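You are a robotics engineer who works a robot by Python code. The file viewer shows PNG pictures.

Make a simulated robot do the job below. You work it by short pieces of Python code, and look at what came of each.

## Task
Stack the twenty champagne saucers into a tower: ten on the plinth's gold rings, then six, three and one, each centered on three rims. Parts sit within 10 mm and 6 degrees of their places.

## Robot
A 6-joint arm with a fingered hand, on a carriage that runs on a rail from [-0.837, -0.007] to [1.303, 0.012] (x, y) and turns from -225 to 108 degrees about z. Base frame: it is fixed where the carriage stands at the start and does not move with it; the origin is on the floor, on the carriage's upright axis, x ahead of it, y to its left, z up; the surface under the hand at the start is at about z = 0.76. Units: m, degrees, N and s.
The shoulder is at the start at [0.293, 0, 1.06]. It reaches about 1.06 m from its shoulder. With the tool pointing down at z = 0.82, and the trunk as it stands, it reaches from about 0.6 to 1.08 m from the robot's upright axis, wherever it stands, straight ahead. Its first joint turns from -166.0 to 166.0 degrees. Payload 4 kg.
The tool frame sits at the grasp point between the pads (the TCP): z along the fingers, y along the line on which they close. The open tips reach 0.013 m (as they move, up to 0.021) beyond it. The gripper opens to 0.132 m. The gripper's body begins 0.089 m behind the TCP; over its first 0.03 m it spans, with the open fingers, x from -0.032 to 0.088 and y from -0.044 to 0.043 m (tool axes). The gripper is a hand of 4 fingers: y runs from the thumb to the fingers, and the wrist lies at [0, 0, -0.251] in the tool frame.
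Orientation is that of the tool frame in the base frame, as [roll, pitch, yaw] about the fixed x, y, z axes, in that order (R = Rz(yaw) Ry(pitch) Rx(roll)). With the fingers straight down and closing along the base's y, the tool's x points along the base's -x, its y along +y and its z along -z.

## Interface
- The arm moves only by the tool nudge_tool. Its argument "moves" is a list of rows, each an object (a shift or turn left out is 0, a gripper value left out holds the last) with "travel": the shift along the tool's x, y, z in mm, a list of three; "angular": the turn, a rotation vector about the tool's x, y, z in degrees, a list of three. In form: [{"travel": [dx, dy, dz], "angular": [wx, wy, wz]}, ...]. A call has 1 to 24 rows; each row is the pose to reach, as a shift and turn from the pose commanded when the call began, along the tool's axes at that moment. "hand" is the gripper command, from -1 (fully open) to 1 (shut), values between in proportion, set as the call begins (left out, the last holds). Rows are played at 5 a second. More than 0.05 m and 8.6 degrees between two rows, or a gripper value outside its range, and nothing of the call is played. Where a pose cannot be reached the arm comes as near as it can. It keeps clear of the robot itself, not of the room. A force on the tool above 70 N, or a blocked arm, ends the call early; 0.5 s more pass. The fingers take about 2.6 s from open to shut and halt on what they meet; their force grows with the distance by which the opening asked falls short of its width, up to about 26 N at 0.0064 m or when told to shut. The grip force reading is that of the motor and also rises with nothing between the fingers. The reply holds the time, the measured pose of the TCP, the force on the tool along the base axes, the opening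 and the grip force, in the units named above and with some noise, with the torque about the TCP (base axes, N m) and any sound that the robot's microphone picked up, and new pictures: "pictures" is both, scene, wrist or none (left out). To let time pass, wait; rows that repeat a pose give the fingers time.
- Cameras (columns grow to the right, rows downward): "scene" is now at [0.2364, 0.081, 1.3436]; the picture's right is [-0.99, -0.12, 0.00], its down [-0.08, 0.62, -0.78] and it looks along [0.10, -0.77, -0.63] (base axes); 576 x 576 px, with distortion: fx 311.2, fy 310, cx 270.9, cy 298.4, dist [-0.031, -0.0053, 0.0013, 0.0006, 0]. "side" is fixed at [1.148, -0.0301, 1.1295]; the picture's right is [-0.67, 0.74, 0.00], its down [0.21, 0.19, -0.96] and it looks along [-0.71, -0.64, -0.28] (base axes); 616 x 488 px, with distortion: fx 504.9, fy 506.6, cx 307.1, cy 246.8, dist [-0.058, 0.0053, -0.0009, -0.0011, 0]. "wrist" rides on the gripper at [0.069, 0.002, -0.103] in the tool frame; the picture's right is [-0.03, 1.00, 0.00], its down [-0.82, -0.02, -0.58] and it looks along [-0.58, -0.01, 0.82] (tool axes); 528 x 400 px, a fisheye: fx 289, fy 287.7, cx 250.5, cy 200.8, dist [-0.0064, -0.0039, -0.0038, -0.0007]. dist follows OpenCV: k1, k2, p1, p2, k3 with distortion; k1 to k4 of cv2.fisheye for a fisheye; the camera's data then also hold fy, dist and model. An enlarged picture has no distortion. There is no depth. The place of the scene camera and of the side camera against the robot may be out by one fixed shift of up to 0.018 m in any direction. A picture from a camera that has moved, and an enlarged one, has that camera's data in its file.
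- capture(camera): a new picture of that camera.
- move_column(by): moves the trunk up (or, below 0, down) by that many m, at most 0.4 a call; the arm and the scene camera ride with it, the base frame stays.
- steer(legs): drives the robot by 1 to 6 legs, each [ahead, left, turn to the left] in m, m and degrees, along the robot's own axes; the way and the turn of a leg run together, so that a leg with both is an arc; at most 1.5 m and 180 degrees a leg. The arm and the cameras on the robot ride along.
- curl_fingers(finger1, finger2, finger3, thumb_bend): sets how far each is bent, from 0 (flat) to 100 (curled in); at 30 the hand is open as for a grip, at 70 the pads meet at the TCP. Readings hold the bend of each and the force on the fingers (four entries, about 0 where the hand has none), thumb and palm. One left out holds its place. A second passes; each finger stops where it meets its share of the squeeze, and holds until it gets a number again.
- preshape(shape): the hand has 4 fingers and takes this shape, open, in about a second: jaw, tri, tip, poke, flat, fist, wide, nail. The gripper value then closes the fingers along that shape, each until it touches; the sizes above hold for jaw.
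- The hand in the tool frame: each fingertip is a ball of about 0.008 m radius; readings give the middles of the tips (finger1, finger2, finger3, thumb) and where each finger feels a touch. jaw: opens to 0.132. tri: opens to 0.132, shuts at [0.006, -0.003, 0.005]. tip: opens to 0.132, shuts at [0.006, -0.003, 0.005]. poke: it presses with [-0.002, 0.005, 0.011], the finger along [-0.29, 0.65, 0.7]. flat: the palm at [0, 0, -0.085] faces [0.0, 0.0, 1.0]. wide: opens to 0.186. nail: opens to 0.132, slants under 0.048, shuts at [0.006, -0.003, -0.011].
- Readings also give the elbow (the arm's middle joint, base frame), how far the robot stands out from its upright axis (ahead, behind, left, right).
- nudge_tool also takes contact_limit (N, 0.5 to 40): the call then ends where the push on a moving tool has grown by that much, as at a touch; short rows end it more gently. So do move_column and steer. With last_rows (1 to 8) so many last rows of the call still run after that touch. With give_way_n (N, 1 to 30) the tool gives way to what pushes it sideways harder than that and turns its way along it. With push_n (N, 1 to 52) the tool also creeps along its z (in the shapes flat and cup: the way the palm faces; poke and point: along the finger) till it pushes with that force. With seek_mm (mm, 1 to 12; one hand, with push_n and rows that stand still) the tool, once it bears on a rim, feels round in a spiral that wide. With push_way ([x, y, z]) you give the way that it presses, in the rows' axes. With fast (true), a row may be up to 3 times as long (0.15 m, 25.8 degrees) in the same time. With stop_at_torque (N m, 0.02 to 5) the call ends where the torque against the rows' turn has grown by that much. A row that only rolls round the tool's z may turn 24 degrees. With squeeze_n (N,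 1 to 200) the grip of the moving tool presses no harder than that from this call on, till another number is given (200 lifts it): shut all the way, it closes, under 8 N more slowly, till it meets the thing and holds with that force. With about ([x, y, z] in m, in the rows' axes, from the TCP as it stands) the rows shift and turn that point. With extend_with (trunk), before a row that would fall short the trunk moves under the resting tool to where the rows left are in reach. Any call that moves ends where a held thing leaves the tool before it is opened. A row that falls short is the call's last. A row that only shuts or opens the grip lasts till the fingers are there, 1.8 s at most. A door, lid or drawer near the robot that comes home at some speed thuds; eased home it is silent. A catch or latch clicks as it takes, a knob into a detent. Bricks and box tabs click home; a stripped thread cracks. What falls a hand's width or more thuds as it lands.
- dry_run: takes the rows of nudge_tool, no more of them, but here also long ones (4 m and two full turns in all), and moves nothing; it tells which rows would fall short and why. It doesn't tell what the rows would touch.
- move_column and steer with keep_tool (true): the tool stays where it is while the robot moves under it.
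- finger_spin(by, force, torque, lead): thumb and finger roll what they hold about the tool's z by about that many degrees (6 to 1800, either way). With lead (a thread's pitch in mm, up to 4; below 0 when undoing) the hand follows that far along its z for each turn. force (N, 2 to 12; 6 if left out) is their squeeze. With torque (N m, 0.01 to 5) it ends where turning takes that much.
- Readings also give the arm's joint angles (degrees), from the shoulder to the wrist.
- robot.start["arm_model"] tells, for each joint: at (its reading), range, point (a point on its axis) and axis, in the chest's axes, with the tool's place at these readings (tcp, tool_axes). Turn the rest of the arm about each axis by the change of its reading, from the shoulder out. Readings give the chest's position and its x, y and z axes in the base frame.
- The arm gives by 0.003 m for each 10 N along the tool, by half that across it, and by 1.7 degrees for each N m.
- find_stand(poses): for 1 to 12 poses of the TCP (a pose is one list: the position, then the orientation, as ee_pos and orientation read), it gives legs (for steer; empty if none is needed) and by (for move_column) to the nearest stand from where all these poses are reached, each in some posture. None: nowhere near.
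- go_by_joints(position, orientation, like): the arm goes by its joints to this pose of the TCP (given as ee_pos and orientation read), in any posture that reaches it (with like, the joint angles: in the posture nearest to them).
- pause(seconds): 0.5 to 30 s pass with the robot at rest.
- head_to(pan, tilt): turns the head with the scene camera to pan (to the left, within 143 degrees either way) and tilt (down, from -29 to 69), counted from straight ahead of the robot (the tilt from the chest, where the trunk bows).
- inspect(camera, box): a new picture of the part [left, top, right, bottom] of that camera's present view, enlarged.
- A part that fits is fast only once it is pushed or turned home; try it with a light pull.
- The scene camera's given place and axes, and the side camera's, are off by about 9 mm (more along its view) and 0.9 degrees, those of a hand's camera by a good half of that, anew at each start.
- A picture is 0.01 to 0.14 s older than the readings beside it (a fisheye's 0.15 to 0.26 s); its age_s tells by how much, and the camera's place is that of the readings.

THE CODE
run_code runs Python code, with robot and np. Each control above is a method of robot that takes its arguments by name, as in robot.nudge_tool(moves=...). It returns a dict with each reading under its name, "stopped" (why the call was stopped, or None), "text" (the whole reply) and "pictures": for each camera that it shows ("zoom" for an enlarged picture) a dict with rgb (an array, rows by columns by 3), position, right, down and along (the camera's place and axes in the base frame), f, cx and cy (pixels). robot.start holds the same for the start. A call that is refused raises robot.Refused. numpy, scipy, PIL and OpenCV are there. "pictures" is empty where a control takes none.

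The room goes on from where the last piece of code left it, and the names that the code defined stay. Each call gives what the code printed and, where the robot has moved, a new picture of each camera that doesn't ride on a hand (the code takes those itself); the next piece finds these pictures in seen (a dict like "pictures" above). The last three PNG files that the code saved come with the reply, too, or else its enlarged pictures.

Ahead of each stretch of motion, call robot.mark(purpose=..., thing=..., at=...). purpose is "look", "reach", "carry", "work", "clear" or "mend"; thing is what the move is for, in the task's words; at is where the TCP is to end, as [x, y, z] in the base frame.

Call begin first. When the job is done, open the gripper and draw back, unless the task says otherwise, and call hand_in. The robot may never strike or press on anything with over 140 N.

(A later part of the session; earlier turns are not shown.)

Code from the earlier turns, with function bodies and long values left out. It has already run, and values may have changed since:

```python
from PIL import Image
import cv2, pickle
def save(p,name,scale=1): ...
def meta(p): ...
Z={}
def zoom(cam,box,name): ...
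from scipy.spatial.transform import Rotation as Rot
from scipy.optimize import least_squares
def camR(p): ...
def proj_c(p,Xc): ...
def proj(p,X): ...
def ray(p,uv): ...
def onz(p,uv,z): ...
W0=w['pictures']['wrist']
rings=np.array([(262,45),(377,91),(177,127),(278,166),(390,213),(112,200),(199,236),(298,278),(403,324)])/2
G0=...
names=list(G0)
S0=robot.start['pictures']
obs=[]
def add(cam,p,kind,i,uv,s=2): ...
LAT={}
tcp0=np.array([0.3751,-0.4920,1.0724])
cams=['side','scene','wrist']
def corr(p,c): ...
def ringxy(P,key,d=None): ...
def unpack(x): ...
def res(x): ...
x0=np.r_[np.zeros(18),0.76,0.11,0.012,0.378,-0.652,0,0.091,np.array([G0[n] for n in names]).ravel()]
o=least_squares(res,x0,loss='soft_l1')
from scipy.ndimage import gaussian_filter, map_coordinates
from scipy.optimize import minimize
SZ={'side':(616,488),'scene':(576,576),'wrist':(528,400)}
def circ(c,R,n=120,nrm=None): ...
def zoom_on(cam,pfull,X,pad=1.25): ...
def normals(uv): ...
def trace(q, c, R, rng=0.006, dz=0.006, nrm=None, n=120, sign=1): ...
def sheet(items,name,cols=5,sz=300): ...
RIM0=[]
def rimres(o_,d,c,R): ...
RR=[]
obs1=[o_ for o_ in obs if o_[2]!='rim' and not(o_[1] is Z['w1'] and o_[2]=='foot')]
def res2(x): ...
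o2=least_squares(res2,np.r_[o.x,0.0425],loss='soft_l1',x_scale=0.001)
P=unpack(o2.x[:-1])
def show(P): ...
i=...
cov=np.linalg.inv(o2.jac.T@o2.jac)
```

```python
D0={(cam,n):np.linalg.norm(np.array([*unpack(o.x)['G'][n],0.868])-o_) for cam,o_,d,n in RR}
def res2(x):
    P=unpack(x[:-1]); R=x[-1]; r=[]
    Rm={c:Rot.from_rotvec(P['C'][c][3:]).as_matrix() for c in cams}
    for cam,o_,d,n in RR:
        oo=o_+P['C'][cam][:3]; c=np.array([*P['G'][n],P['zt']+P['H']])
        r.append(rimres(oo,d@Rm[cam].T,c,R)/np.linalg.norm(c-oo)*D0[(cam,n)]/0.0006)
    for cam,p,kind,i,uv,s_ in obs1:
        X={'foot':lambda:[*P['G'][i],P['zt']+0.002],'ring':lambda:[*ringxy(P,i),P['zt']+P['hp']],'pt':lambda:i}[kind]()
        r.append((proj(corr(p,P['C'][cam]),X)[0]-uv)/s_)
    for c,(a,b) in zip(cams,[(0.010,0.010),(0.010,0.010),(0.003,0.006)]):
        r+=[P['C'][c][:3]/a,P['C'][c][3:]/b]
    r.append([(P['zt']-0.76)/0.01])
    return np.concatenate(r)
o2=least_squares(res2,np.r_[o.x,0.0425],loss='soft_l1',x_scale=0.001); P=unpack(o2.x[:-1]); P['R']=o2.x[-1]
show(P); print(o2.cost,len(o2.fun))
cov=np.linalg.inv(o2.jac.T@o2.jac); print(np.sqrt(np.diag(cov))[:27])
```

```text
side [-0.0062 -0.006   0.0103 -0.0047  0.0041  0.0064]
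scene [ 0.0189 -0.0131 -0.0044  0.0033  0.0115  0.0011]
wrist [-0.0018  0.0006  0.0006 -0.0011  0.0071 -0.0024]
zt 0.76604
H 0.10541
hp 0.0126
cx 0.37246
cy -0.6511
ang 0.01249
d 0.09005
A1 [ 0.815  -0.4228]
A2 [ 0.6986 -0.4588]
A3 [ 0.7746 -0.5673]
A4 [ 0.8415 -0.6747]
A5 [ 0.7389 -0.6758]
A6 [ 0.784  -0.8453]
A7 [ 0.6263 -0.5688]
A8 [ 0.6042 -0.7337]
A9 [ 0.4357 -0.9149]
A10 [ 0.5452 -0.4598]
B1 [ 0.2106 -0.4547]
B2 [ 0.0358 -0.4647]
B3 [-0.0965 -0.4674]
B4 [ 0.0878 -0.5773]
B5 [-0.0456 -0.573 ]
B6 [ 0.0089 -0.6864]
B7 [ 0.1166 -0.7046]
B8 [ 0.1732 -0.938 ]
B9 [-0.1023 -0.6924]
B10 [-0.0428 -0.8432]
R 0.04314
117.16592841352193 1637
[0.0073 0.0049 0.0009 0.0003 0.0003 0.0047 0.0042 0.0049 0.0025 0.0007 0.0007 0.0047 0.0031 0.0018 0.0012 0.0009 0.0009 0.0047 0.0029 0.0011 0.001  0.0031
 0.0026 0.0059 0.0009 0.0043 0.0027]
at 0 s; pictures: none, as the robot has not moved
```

```python
def profile(n,name):
    c=np.array([*P['G'][n],P['zt']])
    p=zoom_on('side',corr(S0['side'],P['C']['side']),np.r_[circ(c,0.046),circ(c+[0,0,0.108],0.046)],1.05)
    q=corr(p,P['C']['side'])
    v=c-q['position']; v[2]=0; v/=np.linalg.norm(v); a=np.array([v[1],-v[0],0])
    s_=8000; xs=np.arange(-0.055,0.055,1/s_); zs=np.arange(0.125,-0.015,-1/s_)
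    X=c+xs[None,:,None]*a+zs[:,None,None]*np.array([0,0,1.])
    uv=proj(q,X.reshape(-1,3)).reshape(len(zs),len(xs),2).astype(np.float32)
    im=cv2.remap(p['rgb'],uv[...,0],uv[...,1],cv2.INTER_CUBIC)
    for z in np.arange(0,0.121,0.01):
        y=int((0.125-z)*s_); cv2.line(im,(0,y),(40,y),(255,0,0),1); cv2.line(im,(im.shape[1]-40,y),(im.shape[1],y),(255,0,0),1); cv2.putText(im,'%d'%round(z*1000),(2,y-2),0,0.5,(255,255,0),1)
    for x in [-0.045,-0.04,-0.03,0,0.03,0.04,0.045]:
        u=int((x+0.055)*s_)
        for y in range(0,im.shape[0],16): im[y:y+3,u]=(255,0,0)
    return im
Image.fromarray(np.hstack([profile('A9',''),profile('A8','')])).save('prof.png')
poses=[[*P['G'][n],0.865,180,0,180] for n in ['A1','A4','A6','A9','A10','B1','B3','B8','B9','B10']]+[[0.372,-0.651,1.22,180,0,180],[0.33,-0.57,0.88,180,0,180]]
r=robot.find_stand(poses=poses); print(r['text'])
```

```text
legs: None
by: None
at 0 s; pictures: scene, side, prof.png
```

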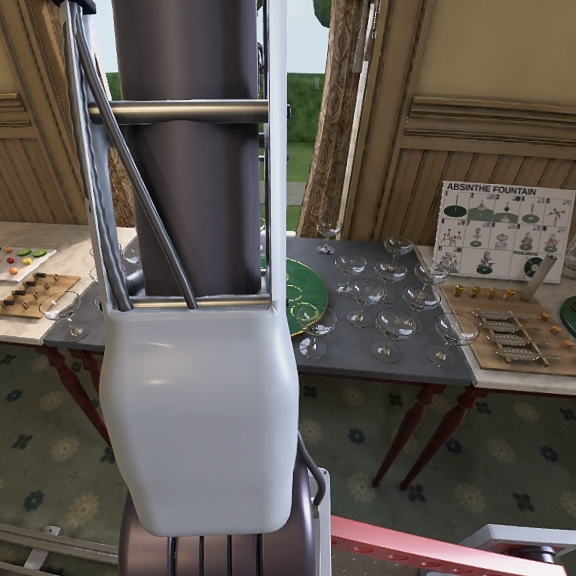

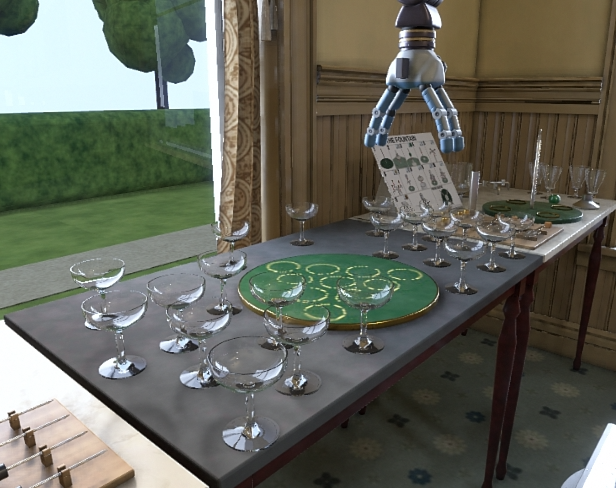

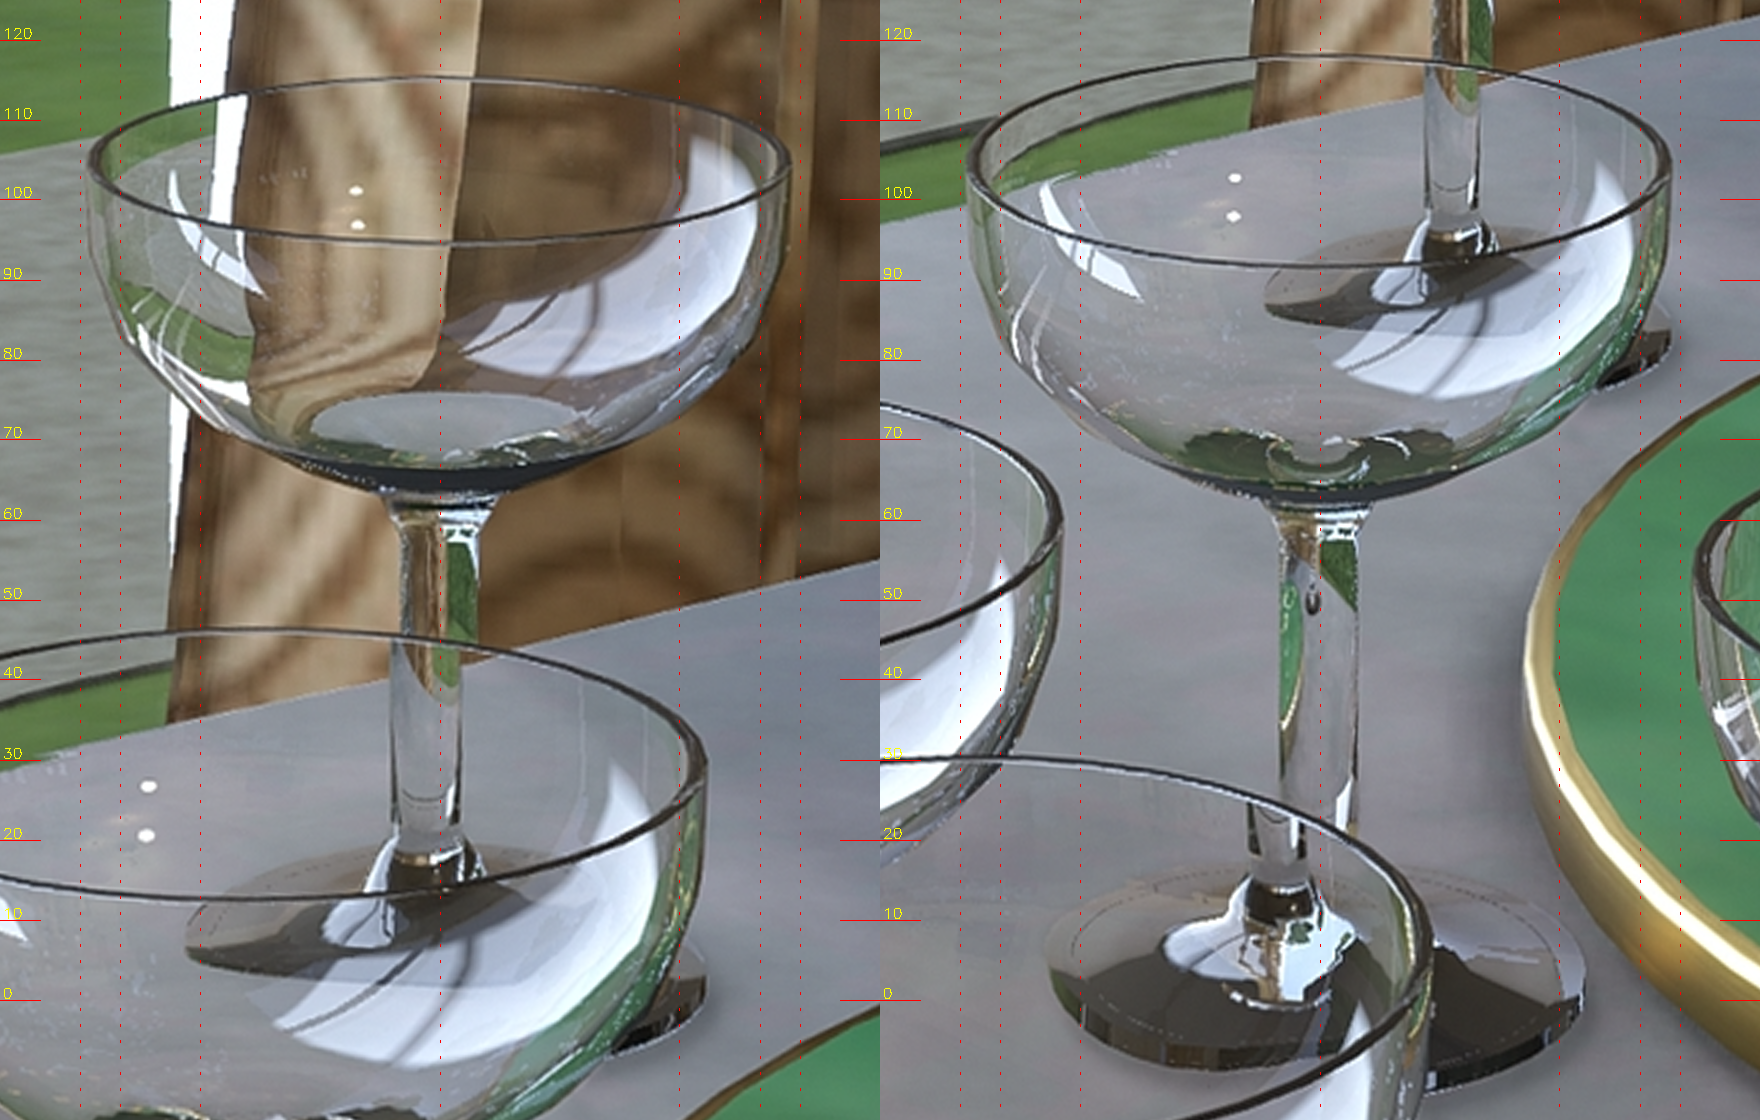

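```python
AM=robot.start['arm_model']
def fk(q):
    T=np.eye(4); pts=[]
    for i in range(7):
        ax=np.array(AM['axis'][i]); pt=np.array(AM['point'][i])
        pts.append((T@np.r_[pt,1])[:3])
        if np.linalg.norm(ax)<0.5: continue
        Rm=Rot.from_rotvec(ax/np.linalg.norm(ax)*np.radians(q[i]-AM['at'][i])).as_matrix()
        A=np.eye(4); A[:3,:3]=Rm; A[:3,3]=pt-Rm@pt; T=T@A
    return (T@np.r_[AM['tcp'],1])[:3],T[:3,:3]@np.array(AM['tool_axes']).T,np.array(pts)
qs=corr(S0['side'],P['C']['side']); qw=corr(W0,P['C']['wrist']); qc=corr(S0['scene'],P['C']['scene'])
print('table edge',onz(qw,[(317,10),(313,150),(301,300)],0.766), onz(qs,[(220,485),(545,257),(4,316),(345,219)],0.766))
for z in (0.6,0.7,0.8): print(z,onz(qw,[(490,118),(527,128),(500,60)],z),onz(qs,[(603,423),(575,483)],z))
zoom('wrist',[330,0,528,200],'w3'); zoom('scene',[80,400,576,576],'c3')
for lst in (['A1','A4','A6','A9','A10'],['B1','B3','B8','B9','B10'],['A6','B10','B8'],['A6','B10','B8','B1'],['A6','B10','B8','A10']):
    poses=[[*P['G'][n],0.865,180,0,90] for n in lst]+[[0.372,-0.651,1.22,180,0,90],[0.33,-0.57,0.88,180,0,90]]
    print(lst,robot.find_stand(poses=poses)['text'])
```

```text
table edge [[ 0.2807 -0.4004  0.766 ]
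 [ 0.4957 -0.3971  0.766 ]
 [ 0.8887 -0.3831  0.766 ]] [[ 0.8915 -0.3847  0.766 ]
 [-0.1452 -0.3994  0.766 ]
 [ 0.8988 -1.01    0.766 ]
 [-0.1366 -1.0336  0.766 ]]
0.6 [[0.4555 0.1365 0.6   ]
 [0.4603 0.3349 0.6   ]
 [0.2918 0.1333 0.6   ]] [[ 0.2387 -0.1518  0.6   ]
 [ 0.4285 -0.1467  0.6   ]]
0.7 [[0.4296 0.0276 0.7   ]
 [0.4335 0.1914 0.7   ]
 [0.2944 0.0249 0.7   ]] [[ 0.406  -0.1304  0.7   ]
 [ 0.5606 -0.1262  0.7   ]]
0.8 [[ 0.4036 -0.0814  0.8   ]
 [ 0.4067  0.0479  0.8   ]
 [ 0.2969 -0.0835  0.8   ]] [[ 0.5732 -0.1089  0.8   ]
 [ 0.6928 -0.1057  0.8   ]]
w3 (528, 528, 3) {'position': array([ 0.3082, -0.4898,  1.1737]), 'right': array([ 0.0246,  0.9997, -0.0009]), 'down': array([ 0.8162, -0.0196,  0.5774]), 'along': array([ 0.5772, -0.0149, -0.8164]), 'f': 246.5, 'cx': -0.9, 'cy': 528.5, 'age_s': 0.235}
c3 (576, 576, 3) {'position': array([0.2364, 0.081 , 1.3436]), 'right': array([-0.9925, -0.1226,  0.    ]), 'down': array([-0.0767,  0.6208, -0.7802]), 'along': array([ 0.0956, -0.7743, -0.6255]), 'f': 336.0, 'cx': 216.6, 'cy': 203.3, 'age_s': 0.073}
['A1', 'A4', 'A6', 'A9', 'A10'] legs: [[0.4413, 0.0039, 0.0], [0.0, 0.0, -90.0]]
by: -0.2
['B1', 'B3', 'B8', 'B9', 'B10'] legs: None
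by: None
['A6', 'B10', 'B8'] legs: [[0.2163, 0.0019, 0.0], [0.0, 0.0, -60.0]]
by: 0.0
['A6', 'B10', 'B8', 'B1'] legs: None
by: None
['A6', 'B10', 'B8', 'A10'] legs: [[0.3107, 0.0028, 0.0], [0.0, 0.0, -90.0]]
by: -0.2
at 0 s; pictures: scene, side, w3.png, c3.png
```

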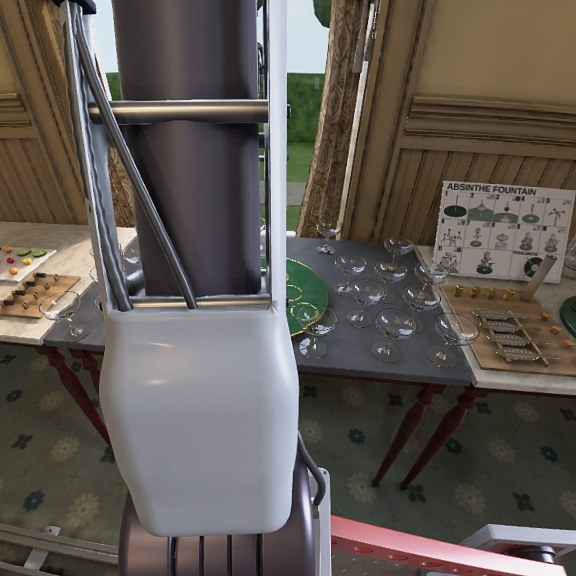

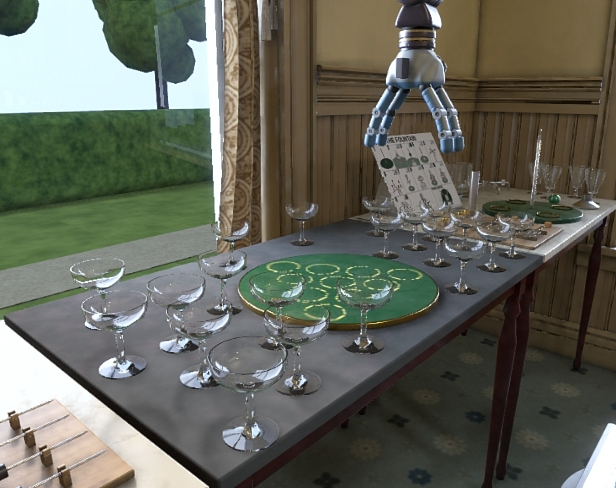

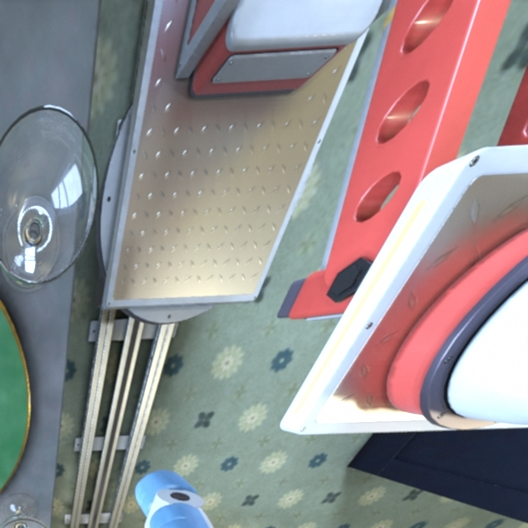

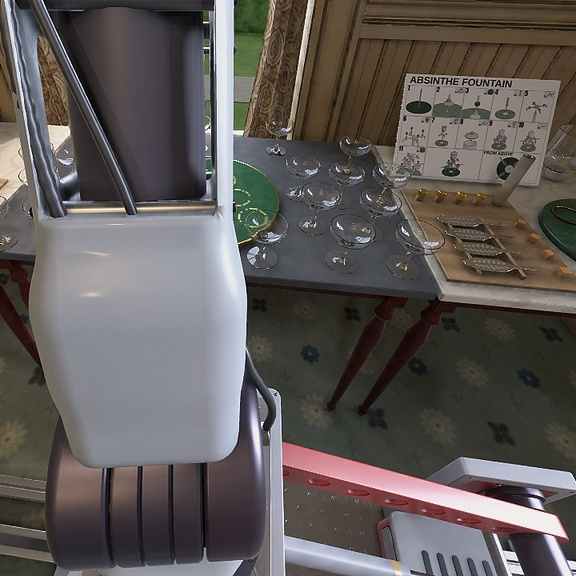

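```python
LOG=[]
def rd(r,pr=True):
    LOG.append({k:v for k,v in r.items() if k!='pictures'})
    if pr: print('t',r.get('time_s'),'stop',r['stopped'],'pos',r['ee_pos'],'ori',r['orientation'],'F',r['wrist_force'],'w',r['grip_width'],'gf',r['grip_force'],'ff',r['finger forces'],'q',r['joint angles'],'chest',r['chest position'])
    return r
robot.mark(purpose='reach',thing='champagne saucer',at=[0.12,-0.62,1.07])
r=robot.steer(legs=[[0.144,0.0013,0],[0,0,-39]])
print(r['text']); rd(r,False)
w=robot.capture(camera='wrist'); W1=w['pictures']['wrist']; print(meta(W1), [k for k in w]); save(W1,'w.png',2)
```

```text
time_s: 3.2
ee_pos: [0.13, -0.6189, 1.0712]
orientation: [-180.0, -0.1, 141.2]
wrist_force: [0.2, -0.2, -0.5]
moment: [0.01, 0.04, -0.02]
grip_width: 0.1321
grip_force: 0.1
shape: jaw
bend: [30.0, 30.0, 30.0, 30.0]
finger forces: [0.0, 0.0, 0.0, 0.1, 0.0, 0.0]
fingertips: [[0.0179, 0.0746, 0.0058], [-0.0178, 0.0742, 0.0051], [-0.0178, -0.0742, 0.0054], [0.0184, -0.074, 0.005]]
joint angles: [80.5, 14.7, 0.0, 102.6, 0.0, 62.7, -170.5]
elbow: [0.302, -0.3086, 1.4605]
trunk travel left (down, up): [-0.375, 0.253]
robot x, y, heading: [0.1434, -0.0012, -38.8]
stands out: [1.158, 1.02, 0.981, 0.868]
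chest position: [0.3718, -0.1828, 1.0601]
chest axes: [[0.7795, -0.6264, 0.0], [0.6264, 0.7795, 0.0], [0.0, 0.0, 1.0]]
head pan, tilt: [-83.0, 38.7]
{'position': array([ 0.0758, -0.5728,  1.1749]), 'right': array([ 0.6458,  0.7636, -0.0001]), 'down': array([ 0.6229, -0.5267,  0.5785]), 'along': array([ 0.4416, -0.3736, -0.8157]), 'f': 289.0, 'cx': 250.5, 'cy': 200.8, 'fy': 287.7, 'dist': array([-0.0064, -0.0039, -0.0038, -0.0007]), 'model': 'fisheye', 'age_s': 0.235} ['stopped', 'text', 'taken', 'pictures']
at 3 s; pictures: scene, side, w.png
```

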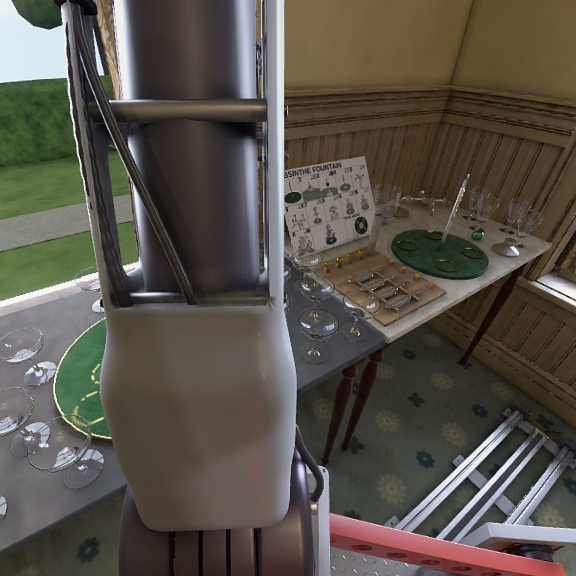

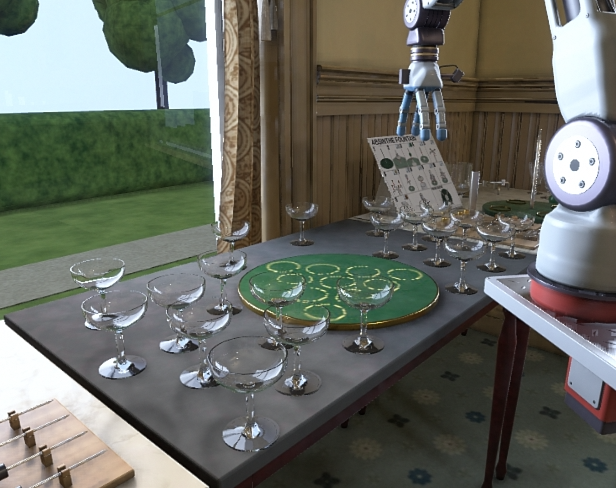

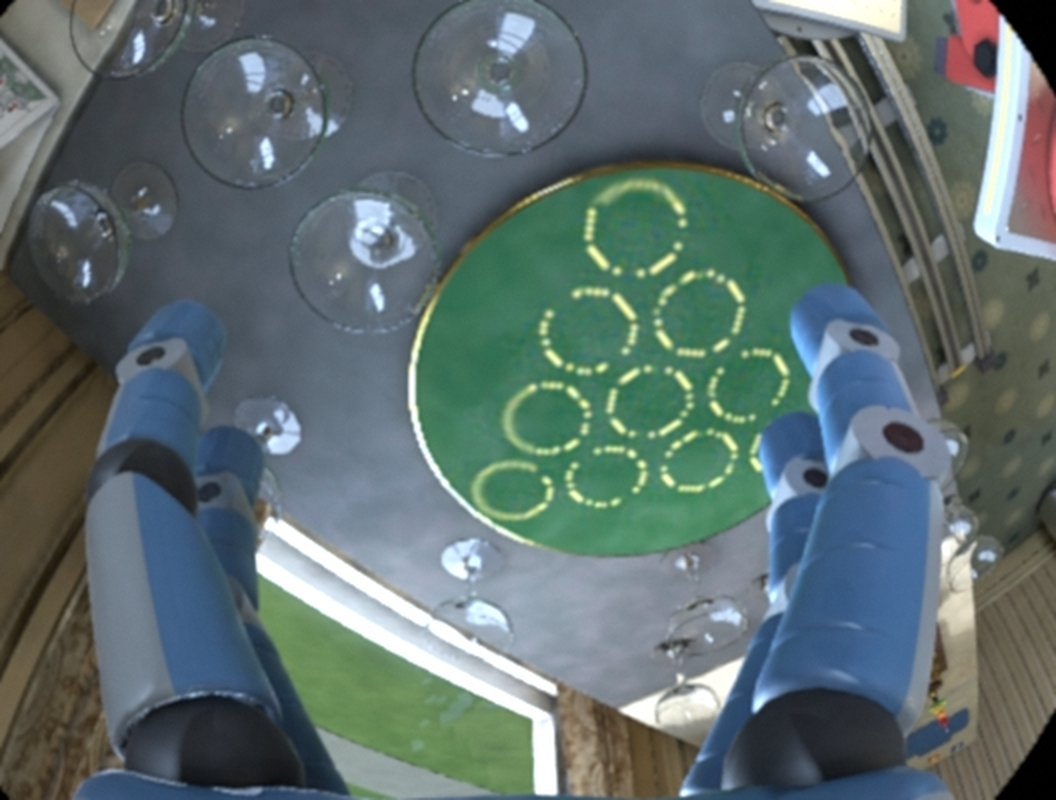

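```python
def Ryaw(psi): 
    c,s_=np.cos(np.radians(psi)),np.sin(np.radians(psi)); return np.array([[c,s_,0],[s_,-c,0],[0,0,-1.]])
CMD=dict(p=np.array([0.129,-0.6185,1.0717]),psi=180-38.785)
pose0=(np.array([0.3756,-0.4918,1.0723]),180.0)
Rtc0=Rot.from_matrix([Ryaw(180).T@camR(W0).T,Ryaw(CMD['psi']).T@camR(W1).T]).mean().as_matrix()  # cam axes (cols) in tool
ttc0=np.array([0.069,0.002,-0.103])
M=dict(he=np.zeros(6),side=P['C']['side'].copy(),scene=P['C']['scene'].copy(),zr=P['zt']+P['H'],R=P['R'],zp=P['zt']+P['hp'],cx=P['cx'],cy=P['cy'],ang=P['ang'],d=P['d'],Rr=0.035,G={n:np.array(P['G'][n]) for n in names})
def wcam(pos,psi,he=None,dv=np.zeros(6)):
    he=M['he'] if he is None else he
    Rt=Rot.from_rotvec(dv[3:]).as_matrix()@Ryaw(psi)
    return pos+dv[:3]+Rt@(ttc0+he[:3]), Rt@Rot.from_rotvec(he[3:]).as_matrix()@Rtc0
def setcam(p,o_,Rc):
    q=dict(p); q['position']=o_; q['right'],q['down'],q['along']=Rc.T; return q
def camrays(p,pts): return ray(p,pts)@camR(p).T
def zoom_cam(p,full,q):
    # zoom picture p, put in the frame of the corrected full picture q
    rel=camR(p)@camR(full).T
    return setcam(p,q['position'],(rel@camR(q)).T)
def ringtrace(q,c,R,n=72):
    rgb=q['rgb'].astype(float); g=gaussian_filter(rgb[...,0]+0.3*rgb[...,1]-0.6*rgb[...,2],1.0)
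    rs=np.linspace(R-0.0075,R+0.0075,31); U=np.stack([proj(q,circ(c,r_,n)) for r_ in rs],1)
    v=map_coordinates(g,[U[...,1],U[...,0]],order=1,cval=np.nan); red=map_coordinates(rgb[...,0],[U[...,1],U[...,0]],order=1); blu=map_coordinates(rgb[...,2],[U[...,1],U[...,0]],order=1)
    out=[]
    for i in range(n):
        if np.isnan(v[i]).any(): continue
        b=np.percentile(v[i],15); j=v[i].argmax()
        if v[i,j]-b<70 or j<5 or j>25 or red[i,j]<blu[i,j]+25: continue
        w_=np.clip(v[i]-b-0.5*(v[i,j]-b),0,None); w_[np.abs(np.arange(31)-j)>6]=0
        out.append((U[i]*w_[:,None]).sum(0)/w_.sum())
    return np.array(out).reshape(-1,2)
VIEWS=[]
def visible(q,X,maxang=66):
    Xc=(X-q['position'])@camR(q).T; ang=np.degrees(np.arccos(Xc[:,2]/np.linalg.norm(Xc,axis=1)))
    uv=proj(q,X); return ((uv[:,0]>0)&(uv[:,0]<528)&(uv[:,1]>0)&(uv[:,1]<400)&(ang<maxang))
FMASK=None
def wview(lst,do_rings=False,rng=0.005,name='v.png',minvis=0.6):
    full=robot.capture(camera='wrist')['pictures']['wrist']
    q=setcam(full,*wcam(CMD['p'],CMD['psi'])); V=dict(p=CMD['p'].copy(),psi=CMD['psi'],rim={},ring={},dv=np.zeros(6),full=full); items=[]
    for n in lst:
        c=np.array([*M['G'][n],M['zr']])
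        if visible(q,circ(c,0.043)).mean()<minvis: continue
        p=zoom_on('wrist',q,circ(c,0.045),1.15)
        if p is None: continue
        qq=zoom_cam(p,full,q); pts,fr=trace(qq,c,M['R'],rng)
        items.append((p,pts,f'{n} {fr:.2f}'))
        if fr>0.5: V['rim'][n]=ray(qq,pts[::2])@camR(q).T
    if do_rings:
        for key in LAT:
            c=np.array([*ringxy(M,key),M['zp']])
            if visible(q,circ(c,0.035)).mean()<0.8: continue
            p=zoom_on('wrist',q,circ(c,0.045),1.1); qq=zoom_cam(p,full,q); pts=ringtrace(qq,c,M['Rr'])
            items.append((p,pts,f'{key} {len(pts)}'))
            if len(pts)>12: V['ring'][key]=ray(qq,pts)@camR(q).T
    if items and name: sheet(items,name,6,250)
    return V
# first view, from stored pictures
V0=dict(p=pose0[0],psi=pose0[1],rim={},ring={},dv=np.zeros(6),loose=True)
FIX=[]
for cam,o_,d,n in RR:
    if cam=='wrist':
        if n!='A9': V0['rim'][n]=d@camR(W0).T
    else: FIX.append((cam,o_,d,'rim',n))
q=corr(Z['w1'],P['C']['wrist']); allp=[]
for key in LAT:
    pts=ringtrace(q,np.array([*ringxy(M,key),M['zp']]),0.035); allp+=list(pts)
    V0['ring'][key]=ray(Z['w1'],pts)@camR(W0).T
sheet([(Z['w1'],allp,'')],'v0.png',1,700)
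V1=wview(['B1','B4','B6','B7','B9','B10','A8','A9'],True,0.008)
```

```text
at 3 s; pictures: v0.png, v.png
```

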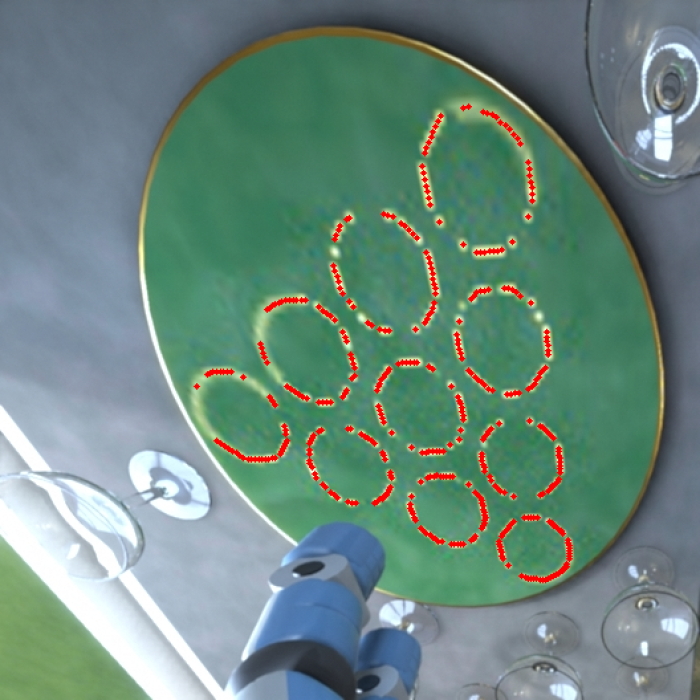

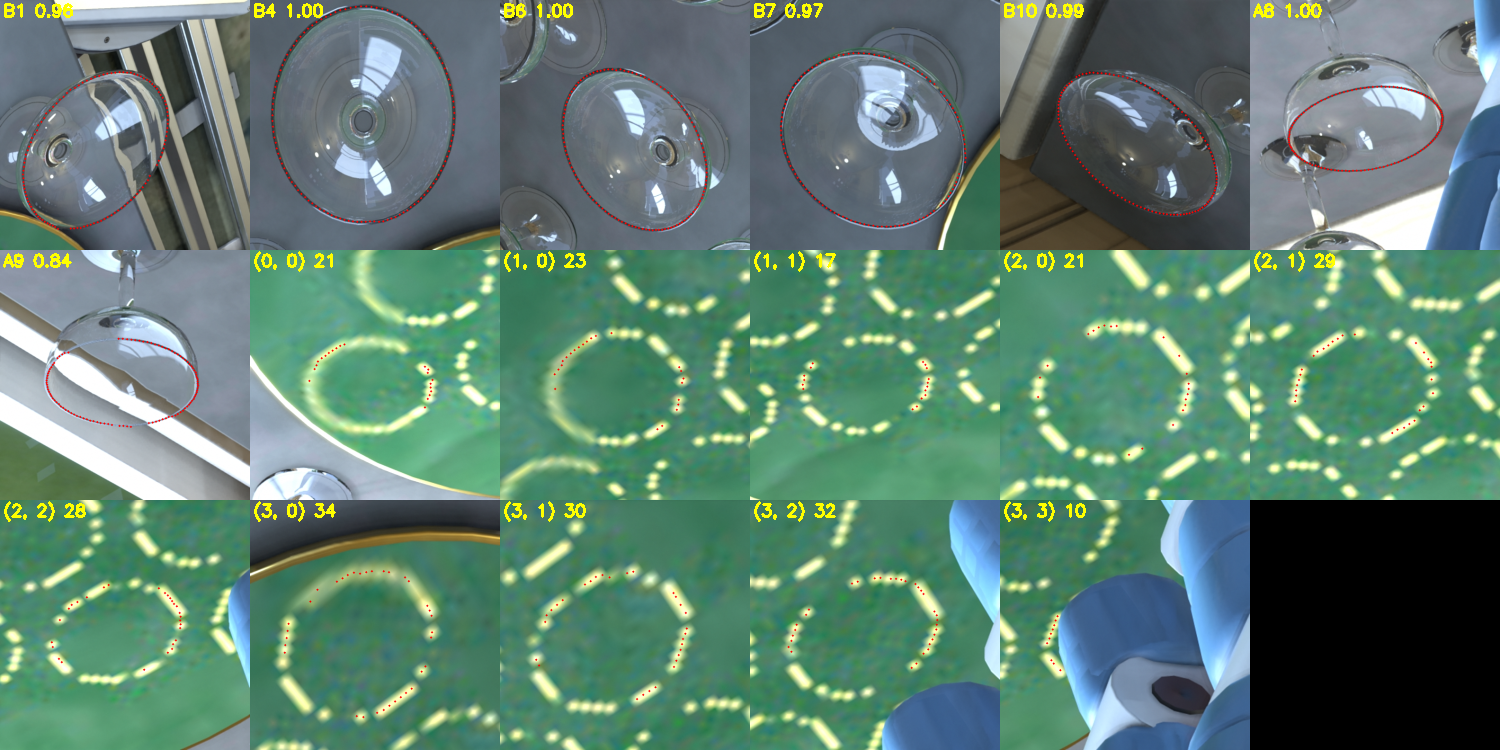

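```python
VIEWS=[V0,V1]
SC=['zr','R','zp','cx','cy','ang','d','Rr']
def BA(views=None,verbose=True):
    views=VIEWS if views is None else views
    gn=list(M['G']); nG=len(gn); gi={n:i for i,n in enumerate(gn)}
    x0=np.r_[M['he'],M['side'],M['scene'],[M[k] for k in SC],np.array([M['G'][n] for n in gn]).ravel(),np.array([V['dv'] for V in views]).ravel()]
    def un(x):
        m=dict(he=x[:6],side=x[6:12],scene=x[12:18]); m.update(zip(SC,x[18:26])); m['G']={n:x[26+2*i:28+2*i] for n,i in gi.items()}
        return m,x[26+2*nG:].reshape(-1,6)
    def f(x):
        m,dv=un(x); r=[]
        Rm={c:Rot.from_rotvec(m[c][3:]).as_matrix() for c in ('side','scene')}
        for cam,o_,d,kind,n in FIX:
            oo=o_+m[cam][:3]; c=np.array([*m['G'][n],m['zr']])
            r.append(rimres(oo,d@Rm[cam].T,c,m['R'])/np.linalg.norm(c-oo)/0.0008)
        for V,d_ in zip(views,dv):
            oo,Rc=wcam(V['p'],V['psi'],m['he'],d_)
            for n,d in V['rim'].items():
                c=np.array([*m['G'][n],m['zr']]); D=np.linalg.norm(c-oo); D0_=np.linalg.norm(np.array([*M['G'][n],M['zr']])-V['p']-[0,0,0.1])
                r.append(rimres(oo,d@Rc.T,c,m['R'])/D/(0.0006+0.00035/D0_))
            for k,d in V['ring'].items():
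                c=np.array([*ringxy(m,k),m['zp']]); r.append(rimres(oo,d@Rc.T,c,m['Rr'])/np.linalg.norm(c-oo)/0.005)
            r+=[d_[:3]/(0.0012 if V.get('loose') else 0.0005),d_[3:]/0.002]
        r+=[m['he'][:3]/0.004,m['he'][3:]/0.007,m['side']/0.01,m['scene']/0.01]
        return np.concatenate(r)
    o=least_squares(f,x0,loss='soft_l1',x_scale=0.001,max_nfev=25)
    m,dv=un(o.x); M.update({k:(v.copy() if hasattr(v,'copy') else v) for k,v in m.items()})
    for V,d_ in zip(views,dv): V['dv']=d_.copy()
    if verbose:
        sd=np.sqrt(np.diag(np.linalg.pinv(o.jac.T@o.jac)))
        print('cost',round(o.cost),len(o.fun)); print('he',M['he'],'sd',sd[:6]); print('side',M['side'],'scene',M['scene'])
        print({k:(round(float(M[k]),4),round(float(s_),4)) for k,s_ in zip(SC,sd[18:26])})
        print({n:tuple(np.round(v,4).tolist()) for n,v in M['G'].items()}); print(dv)
BA()
V1=wview(['B1','B4','B6','B7','B9','B10','A8'],True,0.004); VIEWS=[V0,V1]; BA()
```

```text
cost 100 2611
he [ 0.0027 -0.0012  0.0008  0.0013  0.0076  0.0004] sd [0.0027 0.0028 0.0037 0.0016 0.0017 0.0046]
side [ 0.0019  0.0002  0.0093 -0.0044  0.0043  0.0089] scene [ 0.0139 -0.0077 -0.0021  0.0038  0.0116  0.0036]
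{'zr': (0.8666, 0.0045), 'R': (0.0437, 0.0003), 'zp': (0.7737, 0.005), 'cx': (0.3719, 0.0034), 'cy': (-0.6558, 0.0038), 'ang': (0.0164, 0.0047), 'd': (0.0913, 0.0007), 'Rr': (0.0357, 0.0003)}
{'A1': (0.8193, -0.4227), 'A2': (0.7015, -0.4595), 'A3': (0.7788, -0.5693), 'A4': (0.847, -0.6781), 'A5': (0.743, -0.6794), 'A6': (0.7892, -0.8509), 'A7': (0.6285, -0.5712), 'A8': (0.6065, -0.7384), 'A9': (0.4367, -0.922), 'A10': (0.546, -0.4608), 'B1': (0.2064, -0.4569), 'B2': (0.029, -0.4674), 'B3': (-0.1052, -0.4704), 'B4': (0.082, -0.5814), 'B5': (-0.0533, -0.5775), 'B6': (0.0022, -0.6923), 'B7': (0.1114, -0.7103), 'B8': (0.1697, -0.9468), 'B9': (-0.1105, -0.6986), 'B10': (-0.0494, -0.8512)}
[[ 0.0001 -0.0001 -0.0005 -0.0007  0.0011  0.0006]
 [-0.      0.      0.0001  0.0001 -0.001  -0.0006]]
cost 104 2763
he [ 0.0031 -0.0013  0.0007  0.0014  0.0076  0.0002] sd [0.0027 0.0028 0.0037 0.0016 0.0018 0.0046]
side [ 0.002   0.0004  0.0092 -0.0046  0.0043  0.0088] scene [ 0.0137 -0.0074 -0.0023  0.0036  0.0116  0.0035]
{'zr': (0.8664, 0.0045), 'R': (0.0438, 0.0003), 'zp': (0.7738, 0.005), 'cx': (0.3714, 0.0034), 'cy': (-0.6559, 0.0038), 'ang': (0.0168, 0.0047), 'd': (0.0913, 0.0007), 'Rr': (0.0357, 0.0003)}
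{'A1': (0.8192, -0.4227), 'A2': (0.7014, -0.4595), 'A3': (0.7787, -0.5694), 'A4': (0.8469, -0.6782), 'A5': (0.7428, -0.6795), 'A6': (0.789, -0.8512), 'A7': (0.6283, -0.5713), 'A8': (0.6064, -0.7384), 'A9': (0.4356, -0.9228), 'A10': (0.5457, -0.4609), 'B1': (0.2061, -0.4568), 'B2': (0.0286, -0.4673), 'B3': (-0.1056, -0.4703), 'B4': (0.0816, -0.5814), 'B5': (-0.0537, -0.5774), 'B6': (0.0017, -0.6924), 'B7': (0.1111, -0.7104), 'B8': (0.1693, -0.947), 'B9': (-0.1109, -0.6986), 'B10': (-0.0499, -0.8514)}
[[ 0.0001 -0.0001 -0.0004 -0.0005  0.0014  0.0007]
 [-0.      0.      0.     -0.0002 -0.001  -0.0007]]
at 3 s; pictures: v.png
```

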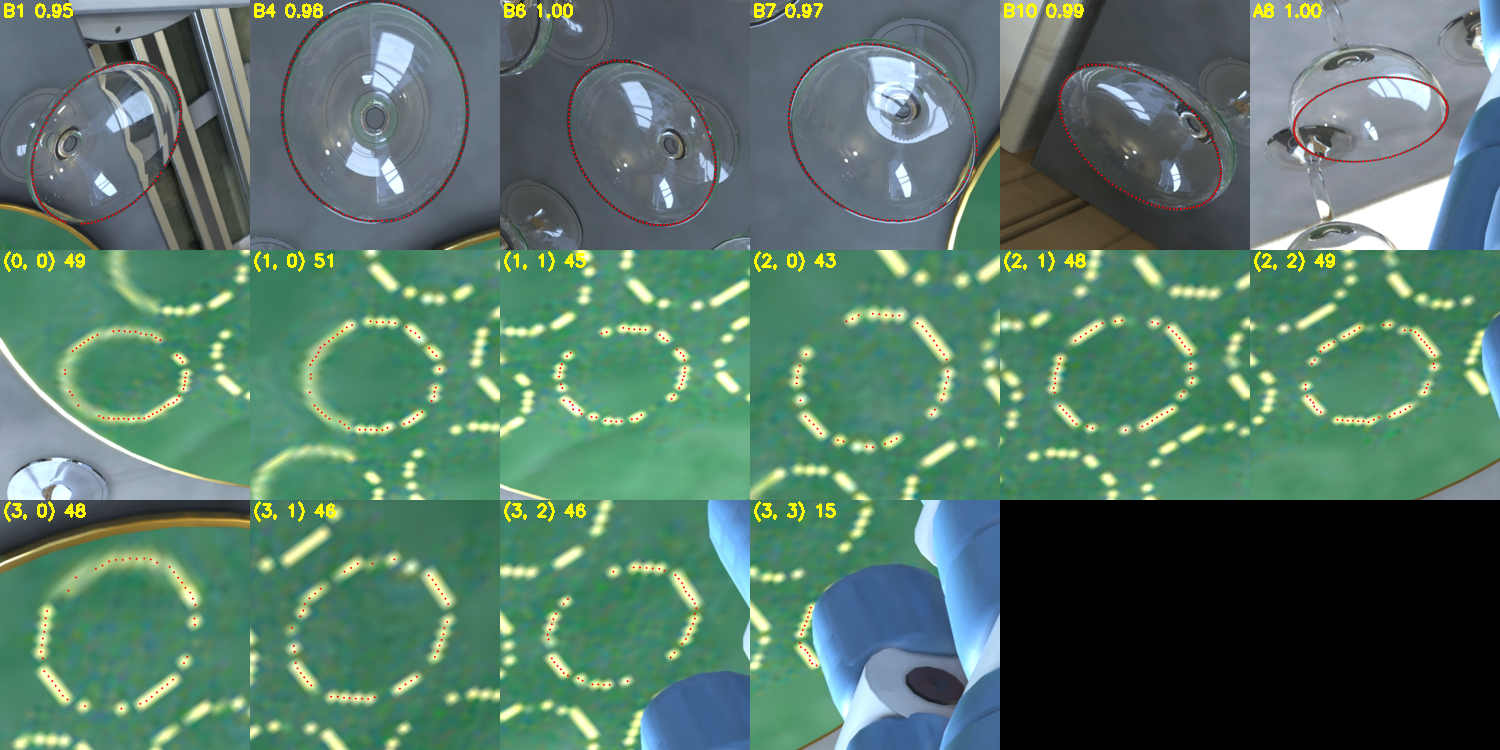

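```python
def hcmd(wd): return float(np.clip(1-wd/0.066,-1,1))
def rows_for(PS,PSI):
    R0=Ryaw(CMD['psi'])
    return [dict(travel=[round(float(v),3) for v in R0.T@(np.array(p)-CMD['p'])*1000],angular=[0,0,round(float(-(a-CMD['psi'])),3)]) for p,a in zip(PS,PSI)]
RES=[]
def play(PS,PSI=None,pr=True,**kw):
    PSI=[CMD['psi']]*len(PS) if PSI is None else PSI
    r=robot.nudge_tool(moves=rows_for(PS,PSI),**kw); rd(r,pr)
    if r['stopped']:
        print('STOPPED:',r['stopped']); print(r['text']); CMD['bad']=True
    else:
        CMD['p']=np.array(PS[-1],float); CMD['psi']=float(PSI[-1]); e=np.array(r['ee_pos'])-CMD['p']; RES.append(e)
        if np.abs(e).max()>0.004: print('OFF',e); print(r['text'])
    return r
def curve(way,blend):
    way=[np.array(w_,float) for w_ in way]; out=[way[0]]
    for i in range(1,len(way)-1):
        a,b,c=way[i-1],way[i],way[i+1]; bl=blend[i-1] if hasattr(blend,'__len__') else blend
        la,lc=np.linalg.norm(a-b),np.linalg.norm(c-b)
        ra=min(bl,la*(0.5 if i>1 else 0.98)); rc=min(bl,lc*(0.5 if i<len(way)-2 else 0.98))
        p0=b+(a-b)/la*ra; p2=b+(c-b)/lc*rc
        for t in np.linspace(0,1,16): out.append((1-t)**2*p0+2*t*(1-t)*b+t*t*p2)
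    out.append(way[-1]); return np.array(out)
def plan(way,psi1=None,blend=0.05,vmax=0.046,v0=0.012,v1=0.008,acc=0.013,f=(0.0,1.0),start=None):
    p0,psi0=(CMD['p'],CMD['psi']) if start is None else start
    psi1=psi0 if psi1 is None else psi1
    C=curve([p0]+list(way),blend); s_=np.r_[0,np.cumsum(np.linalg.norm(np.diff(C,axis=0),axis=1))]; L=s_[-1]
    for N in range(1,80):
        k=np.arange(N); st=np.minimum(vmax,np.minimum(v0+acc*k,v1+acc*(N-1-k)))
        if st.sum()<L: continue
        u=np.cumsum(st)/st.sum()
        g=np.clip((u-f[0])/(f[1]-f[0]),0,1); PSI=psi0+(psi1-psi0)*g
        if np.abs(np.diff(np.r_[psi0,PSI])).max()<=8.4: break
    PS=np.c_[[np.interp(u*L,s_,C[:,j]) for j in range(3)]].T
    return PS,PSI
def dry(PS,PSI):
    return robot.dry_run(moves=rows_for(PS,PSI))['text']
for n,psi in [('B8',90),('B10',30),('A6',30),('B1',60),('A10',60)]:
    g=M['G'][n]; print(n,dry([[*g,0.90],[*g,0.86],[*g,0.93]],[psi]*3))
g=M['G']['B7']
PS,PSI=plan([[*g,1.0],[*g,M['zr']+0.045]],90,blend=0.06); print(np.c_[PS,PSI])
robot.mark(purpose='reach',thing='champagne saucer',at=[*map(float,g),float(M['zr']-0.006)])
r=play(PS,PSI,hand=hcmd(0.11))
V=wview(names,True,0.006); save(V['full'],'w.png',2)
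```

```text
B8 every row is in reach
fingertips at the last pose, as now bent (base frame): [[0.243, -0.928, 0.925], [0.243, -0.964, 0.925], [0.095, -0.964, 0.925], [0.095, -0.928, 0.925]]
B10 every row is in reach
fingertips at the last pose, as now bent (base frame): [[0.003, -0.906, 0.925], [-0.029, -0.924, 0.925], [-0.103, -0.796, 0.925], [-0.071, -0.778, 0.925]]
A6 every row is in reach
fingertips at the last pose, as now bent (base frame): [[0.842, -0.905, 0.925], [0.81, -0.923, 0.925], [0.736, -0.795, 0.925], [0.768, -0.777, 0.925]]
B1 every row is in reach
fingertips at the last pose, as now bent (base frame): [[0.279, -0.477, 0.925], [0.261, -0.509, 0.925], [0.133, -0.435, 0.925], [0.151, -0.403, 0.925]]
A10 every row is in reach
fingertips at the last pose, as now bent (base frame): [[0.619, -0.482, 0.925], [0.601, -0.513, 0.925], [0.473, -0.439, 0.925], [0.491, -0.408, 0.925]]
[[  0.1279  -0.6243   1.0672 139.3064]
 [  0.1255  -0.6363   1.0578 135.33  ]
 [  0.122   -0.6545   1.0436 129.286 ]
 [  0.1178  -0.6759   1.0256 121.9696]
 [  0.1144  -0.6934   1.0037 114.6532]
 [  0.1121  -0.705    0.978  107.3368]
 [  0.1112  -0.71     0.9502 100.0203]
 [  0.1111  -0.7104   0.9293  94.6125]
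 [  0.1111  -0.7104   0.9163  91.2724]
 [  0.1111  -0.7104   0.9114  90.    ]]
t 5.7 stop None pos [0.11, -0.7104, 0.9118] ori [-179.9, -0.2, 90.2] F [0.0, 0.4, 0.6] w 0.1092 gf 0.0 ff [0.1, 0.0, 0.0, 0.0, 0.0, 0.0] q [77.5, 35.8, 0.0, 95.5, -0.2, 48.8, -116.3] chest [0.3717, -0.1828, 1.0602]
at 6 s; pictures: scene, side, v.png, w.png
```

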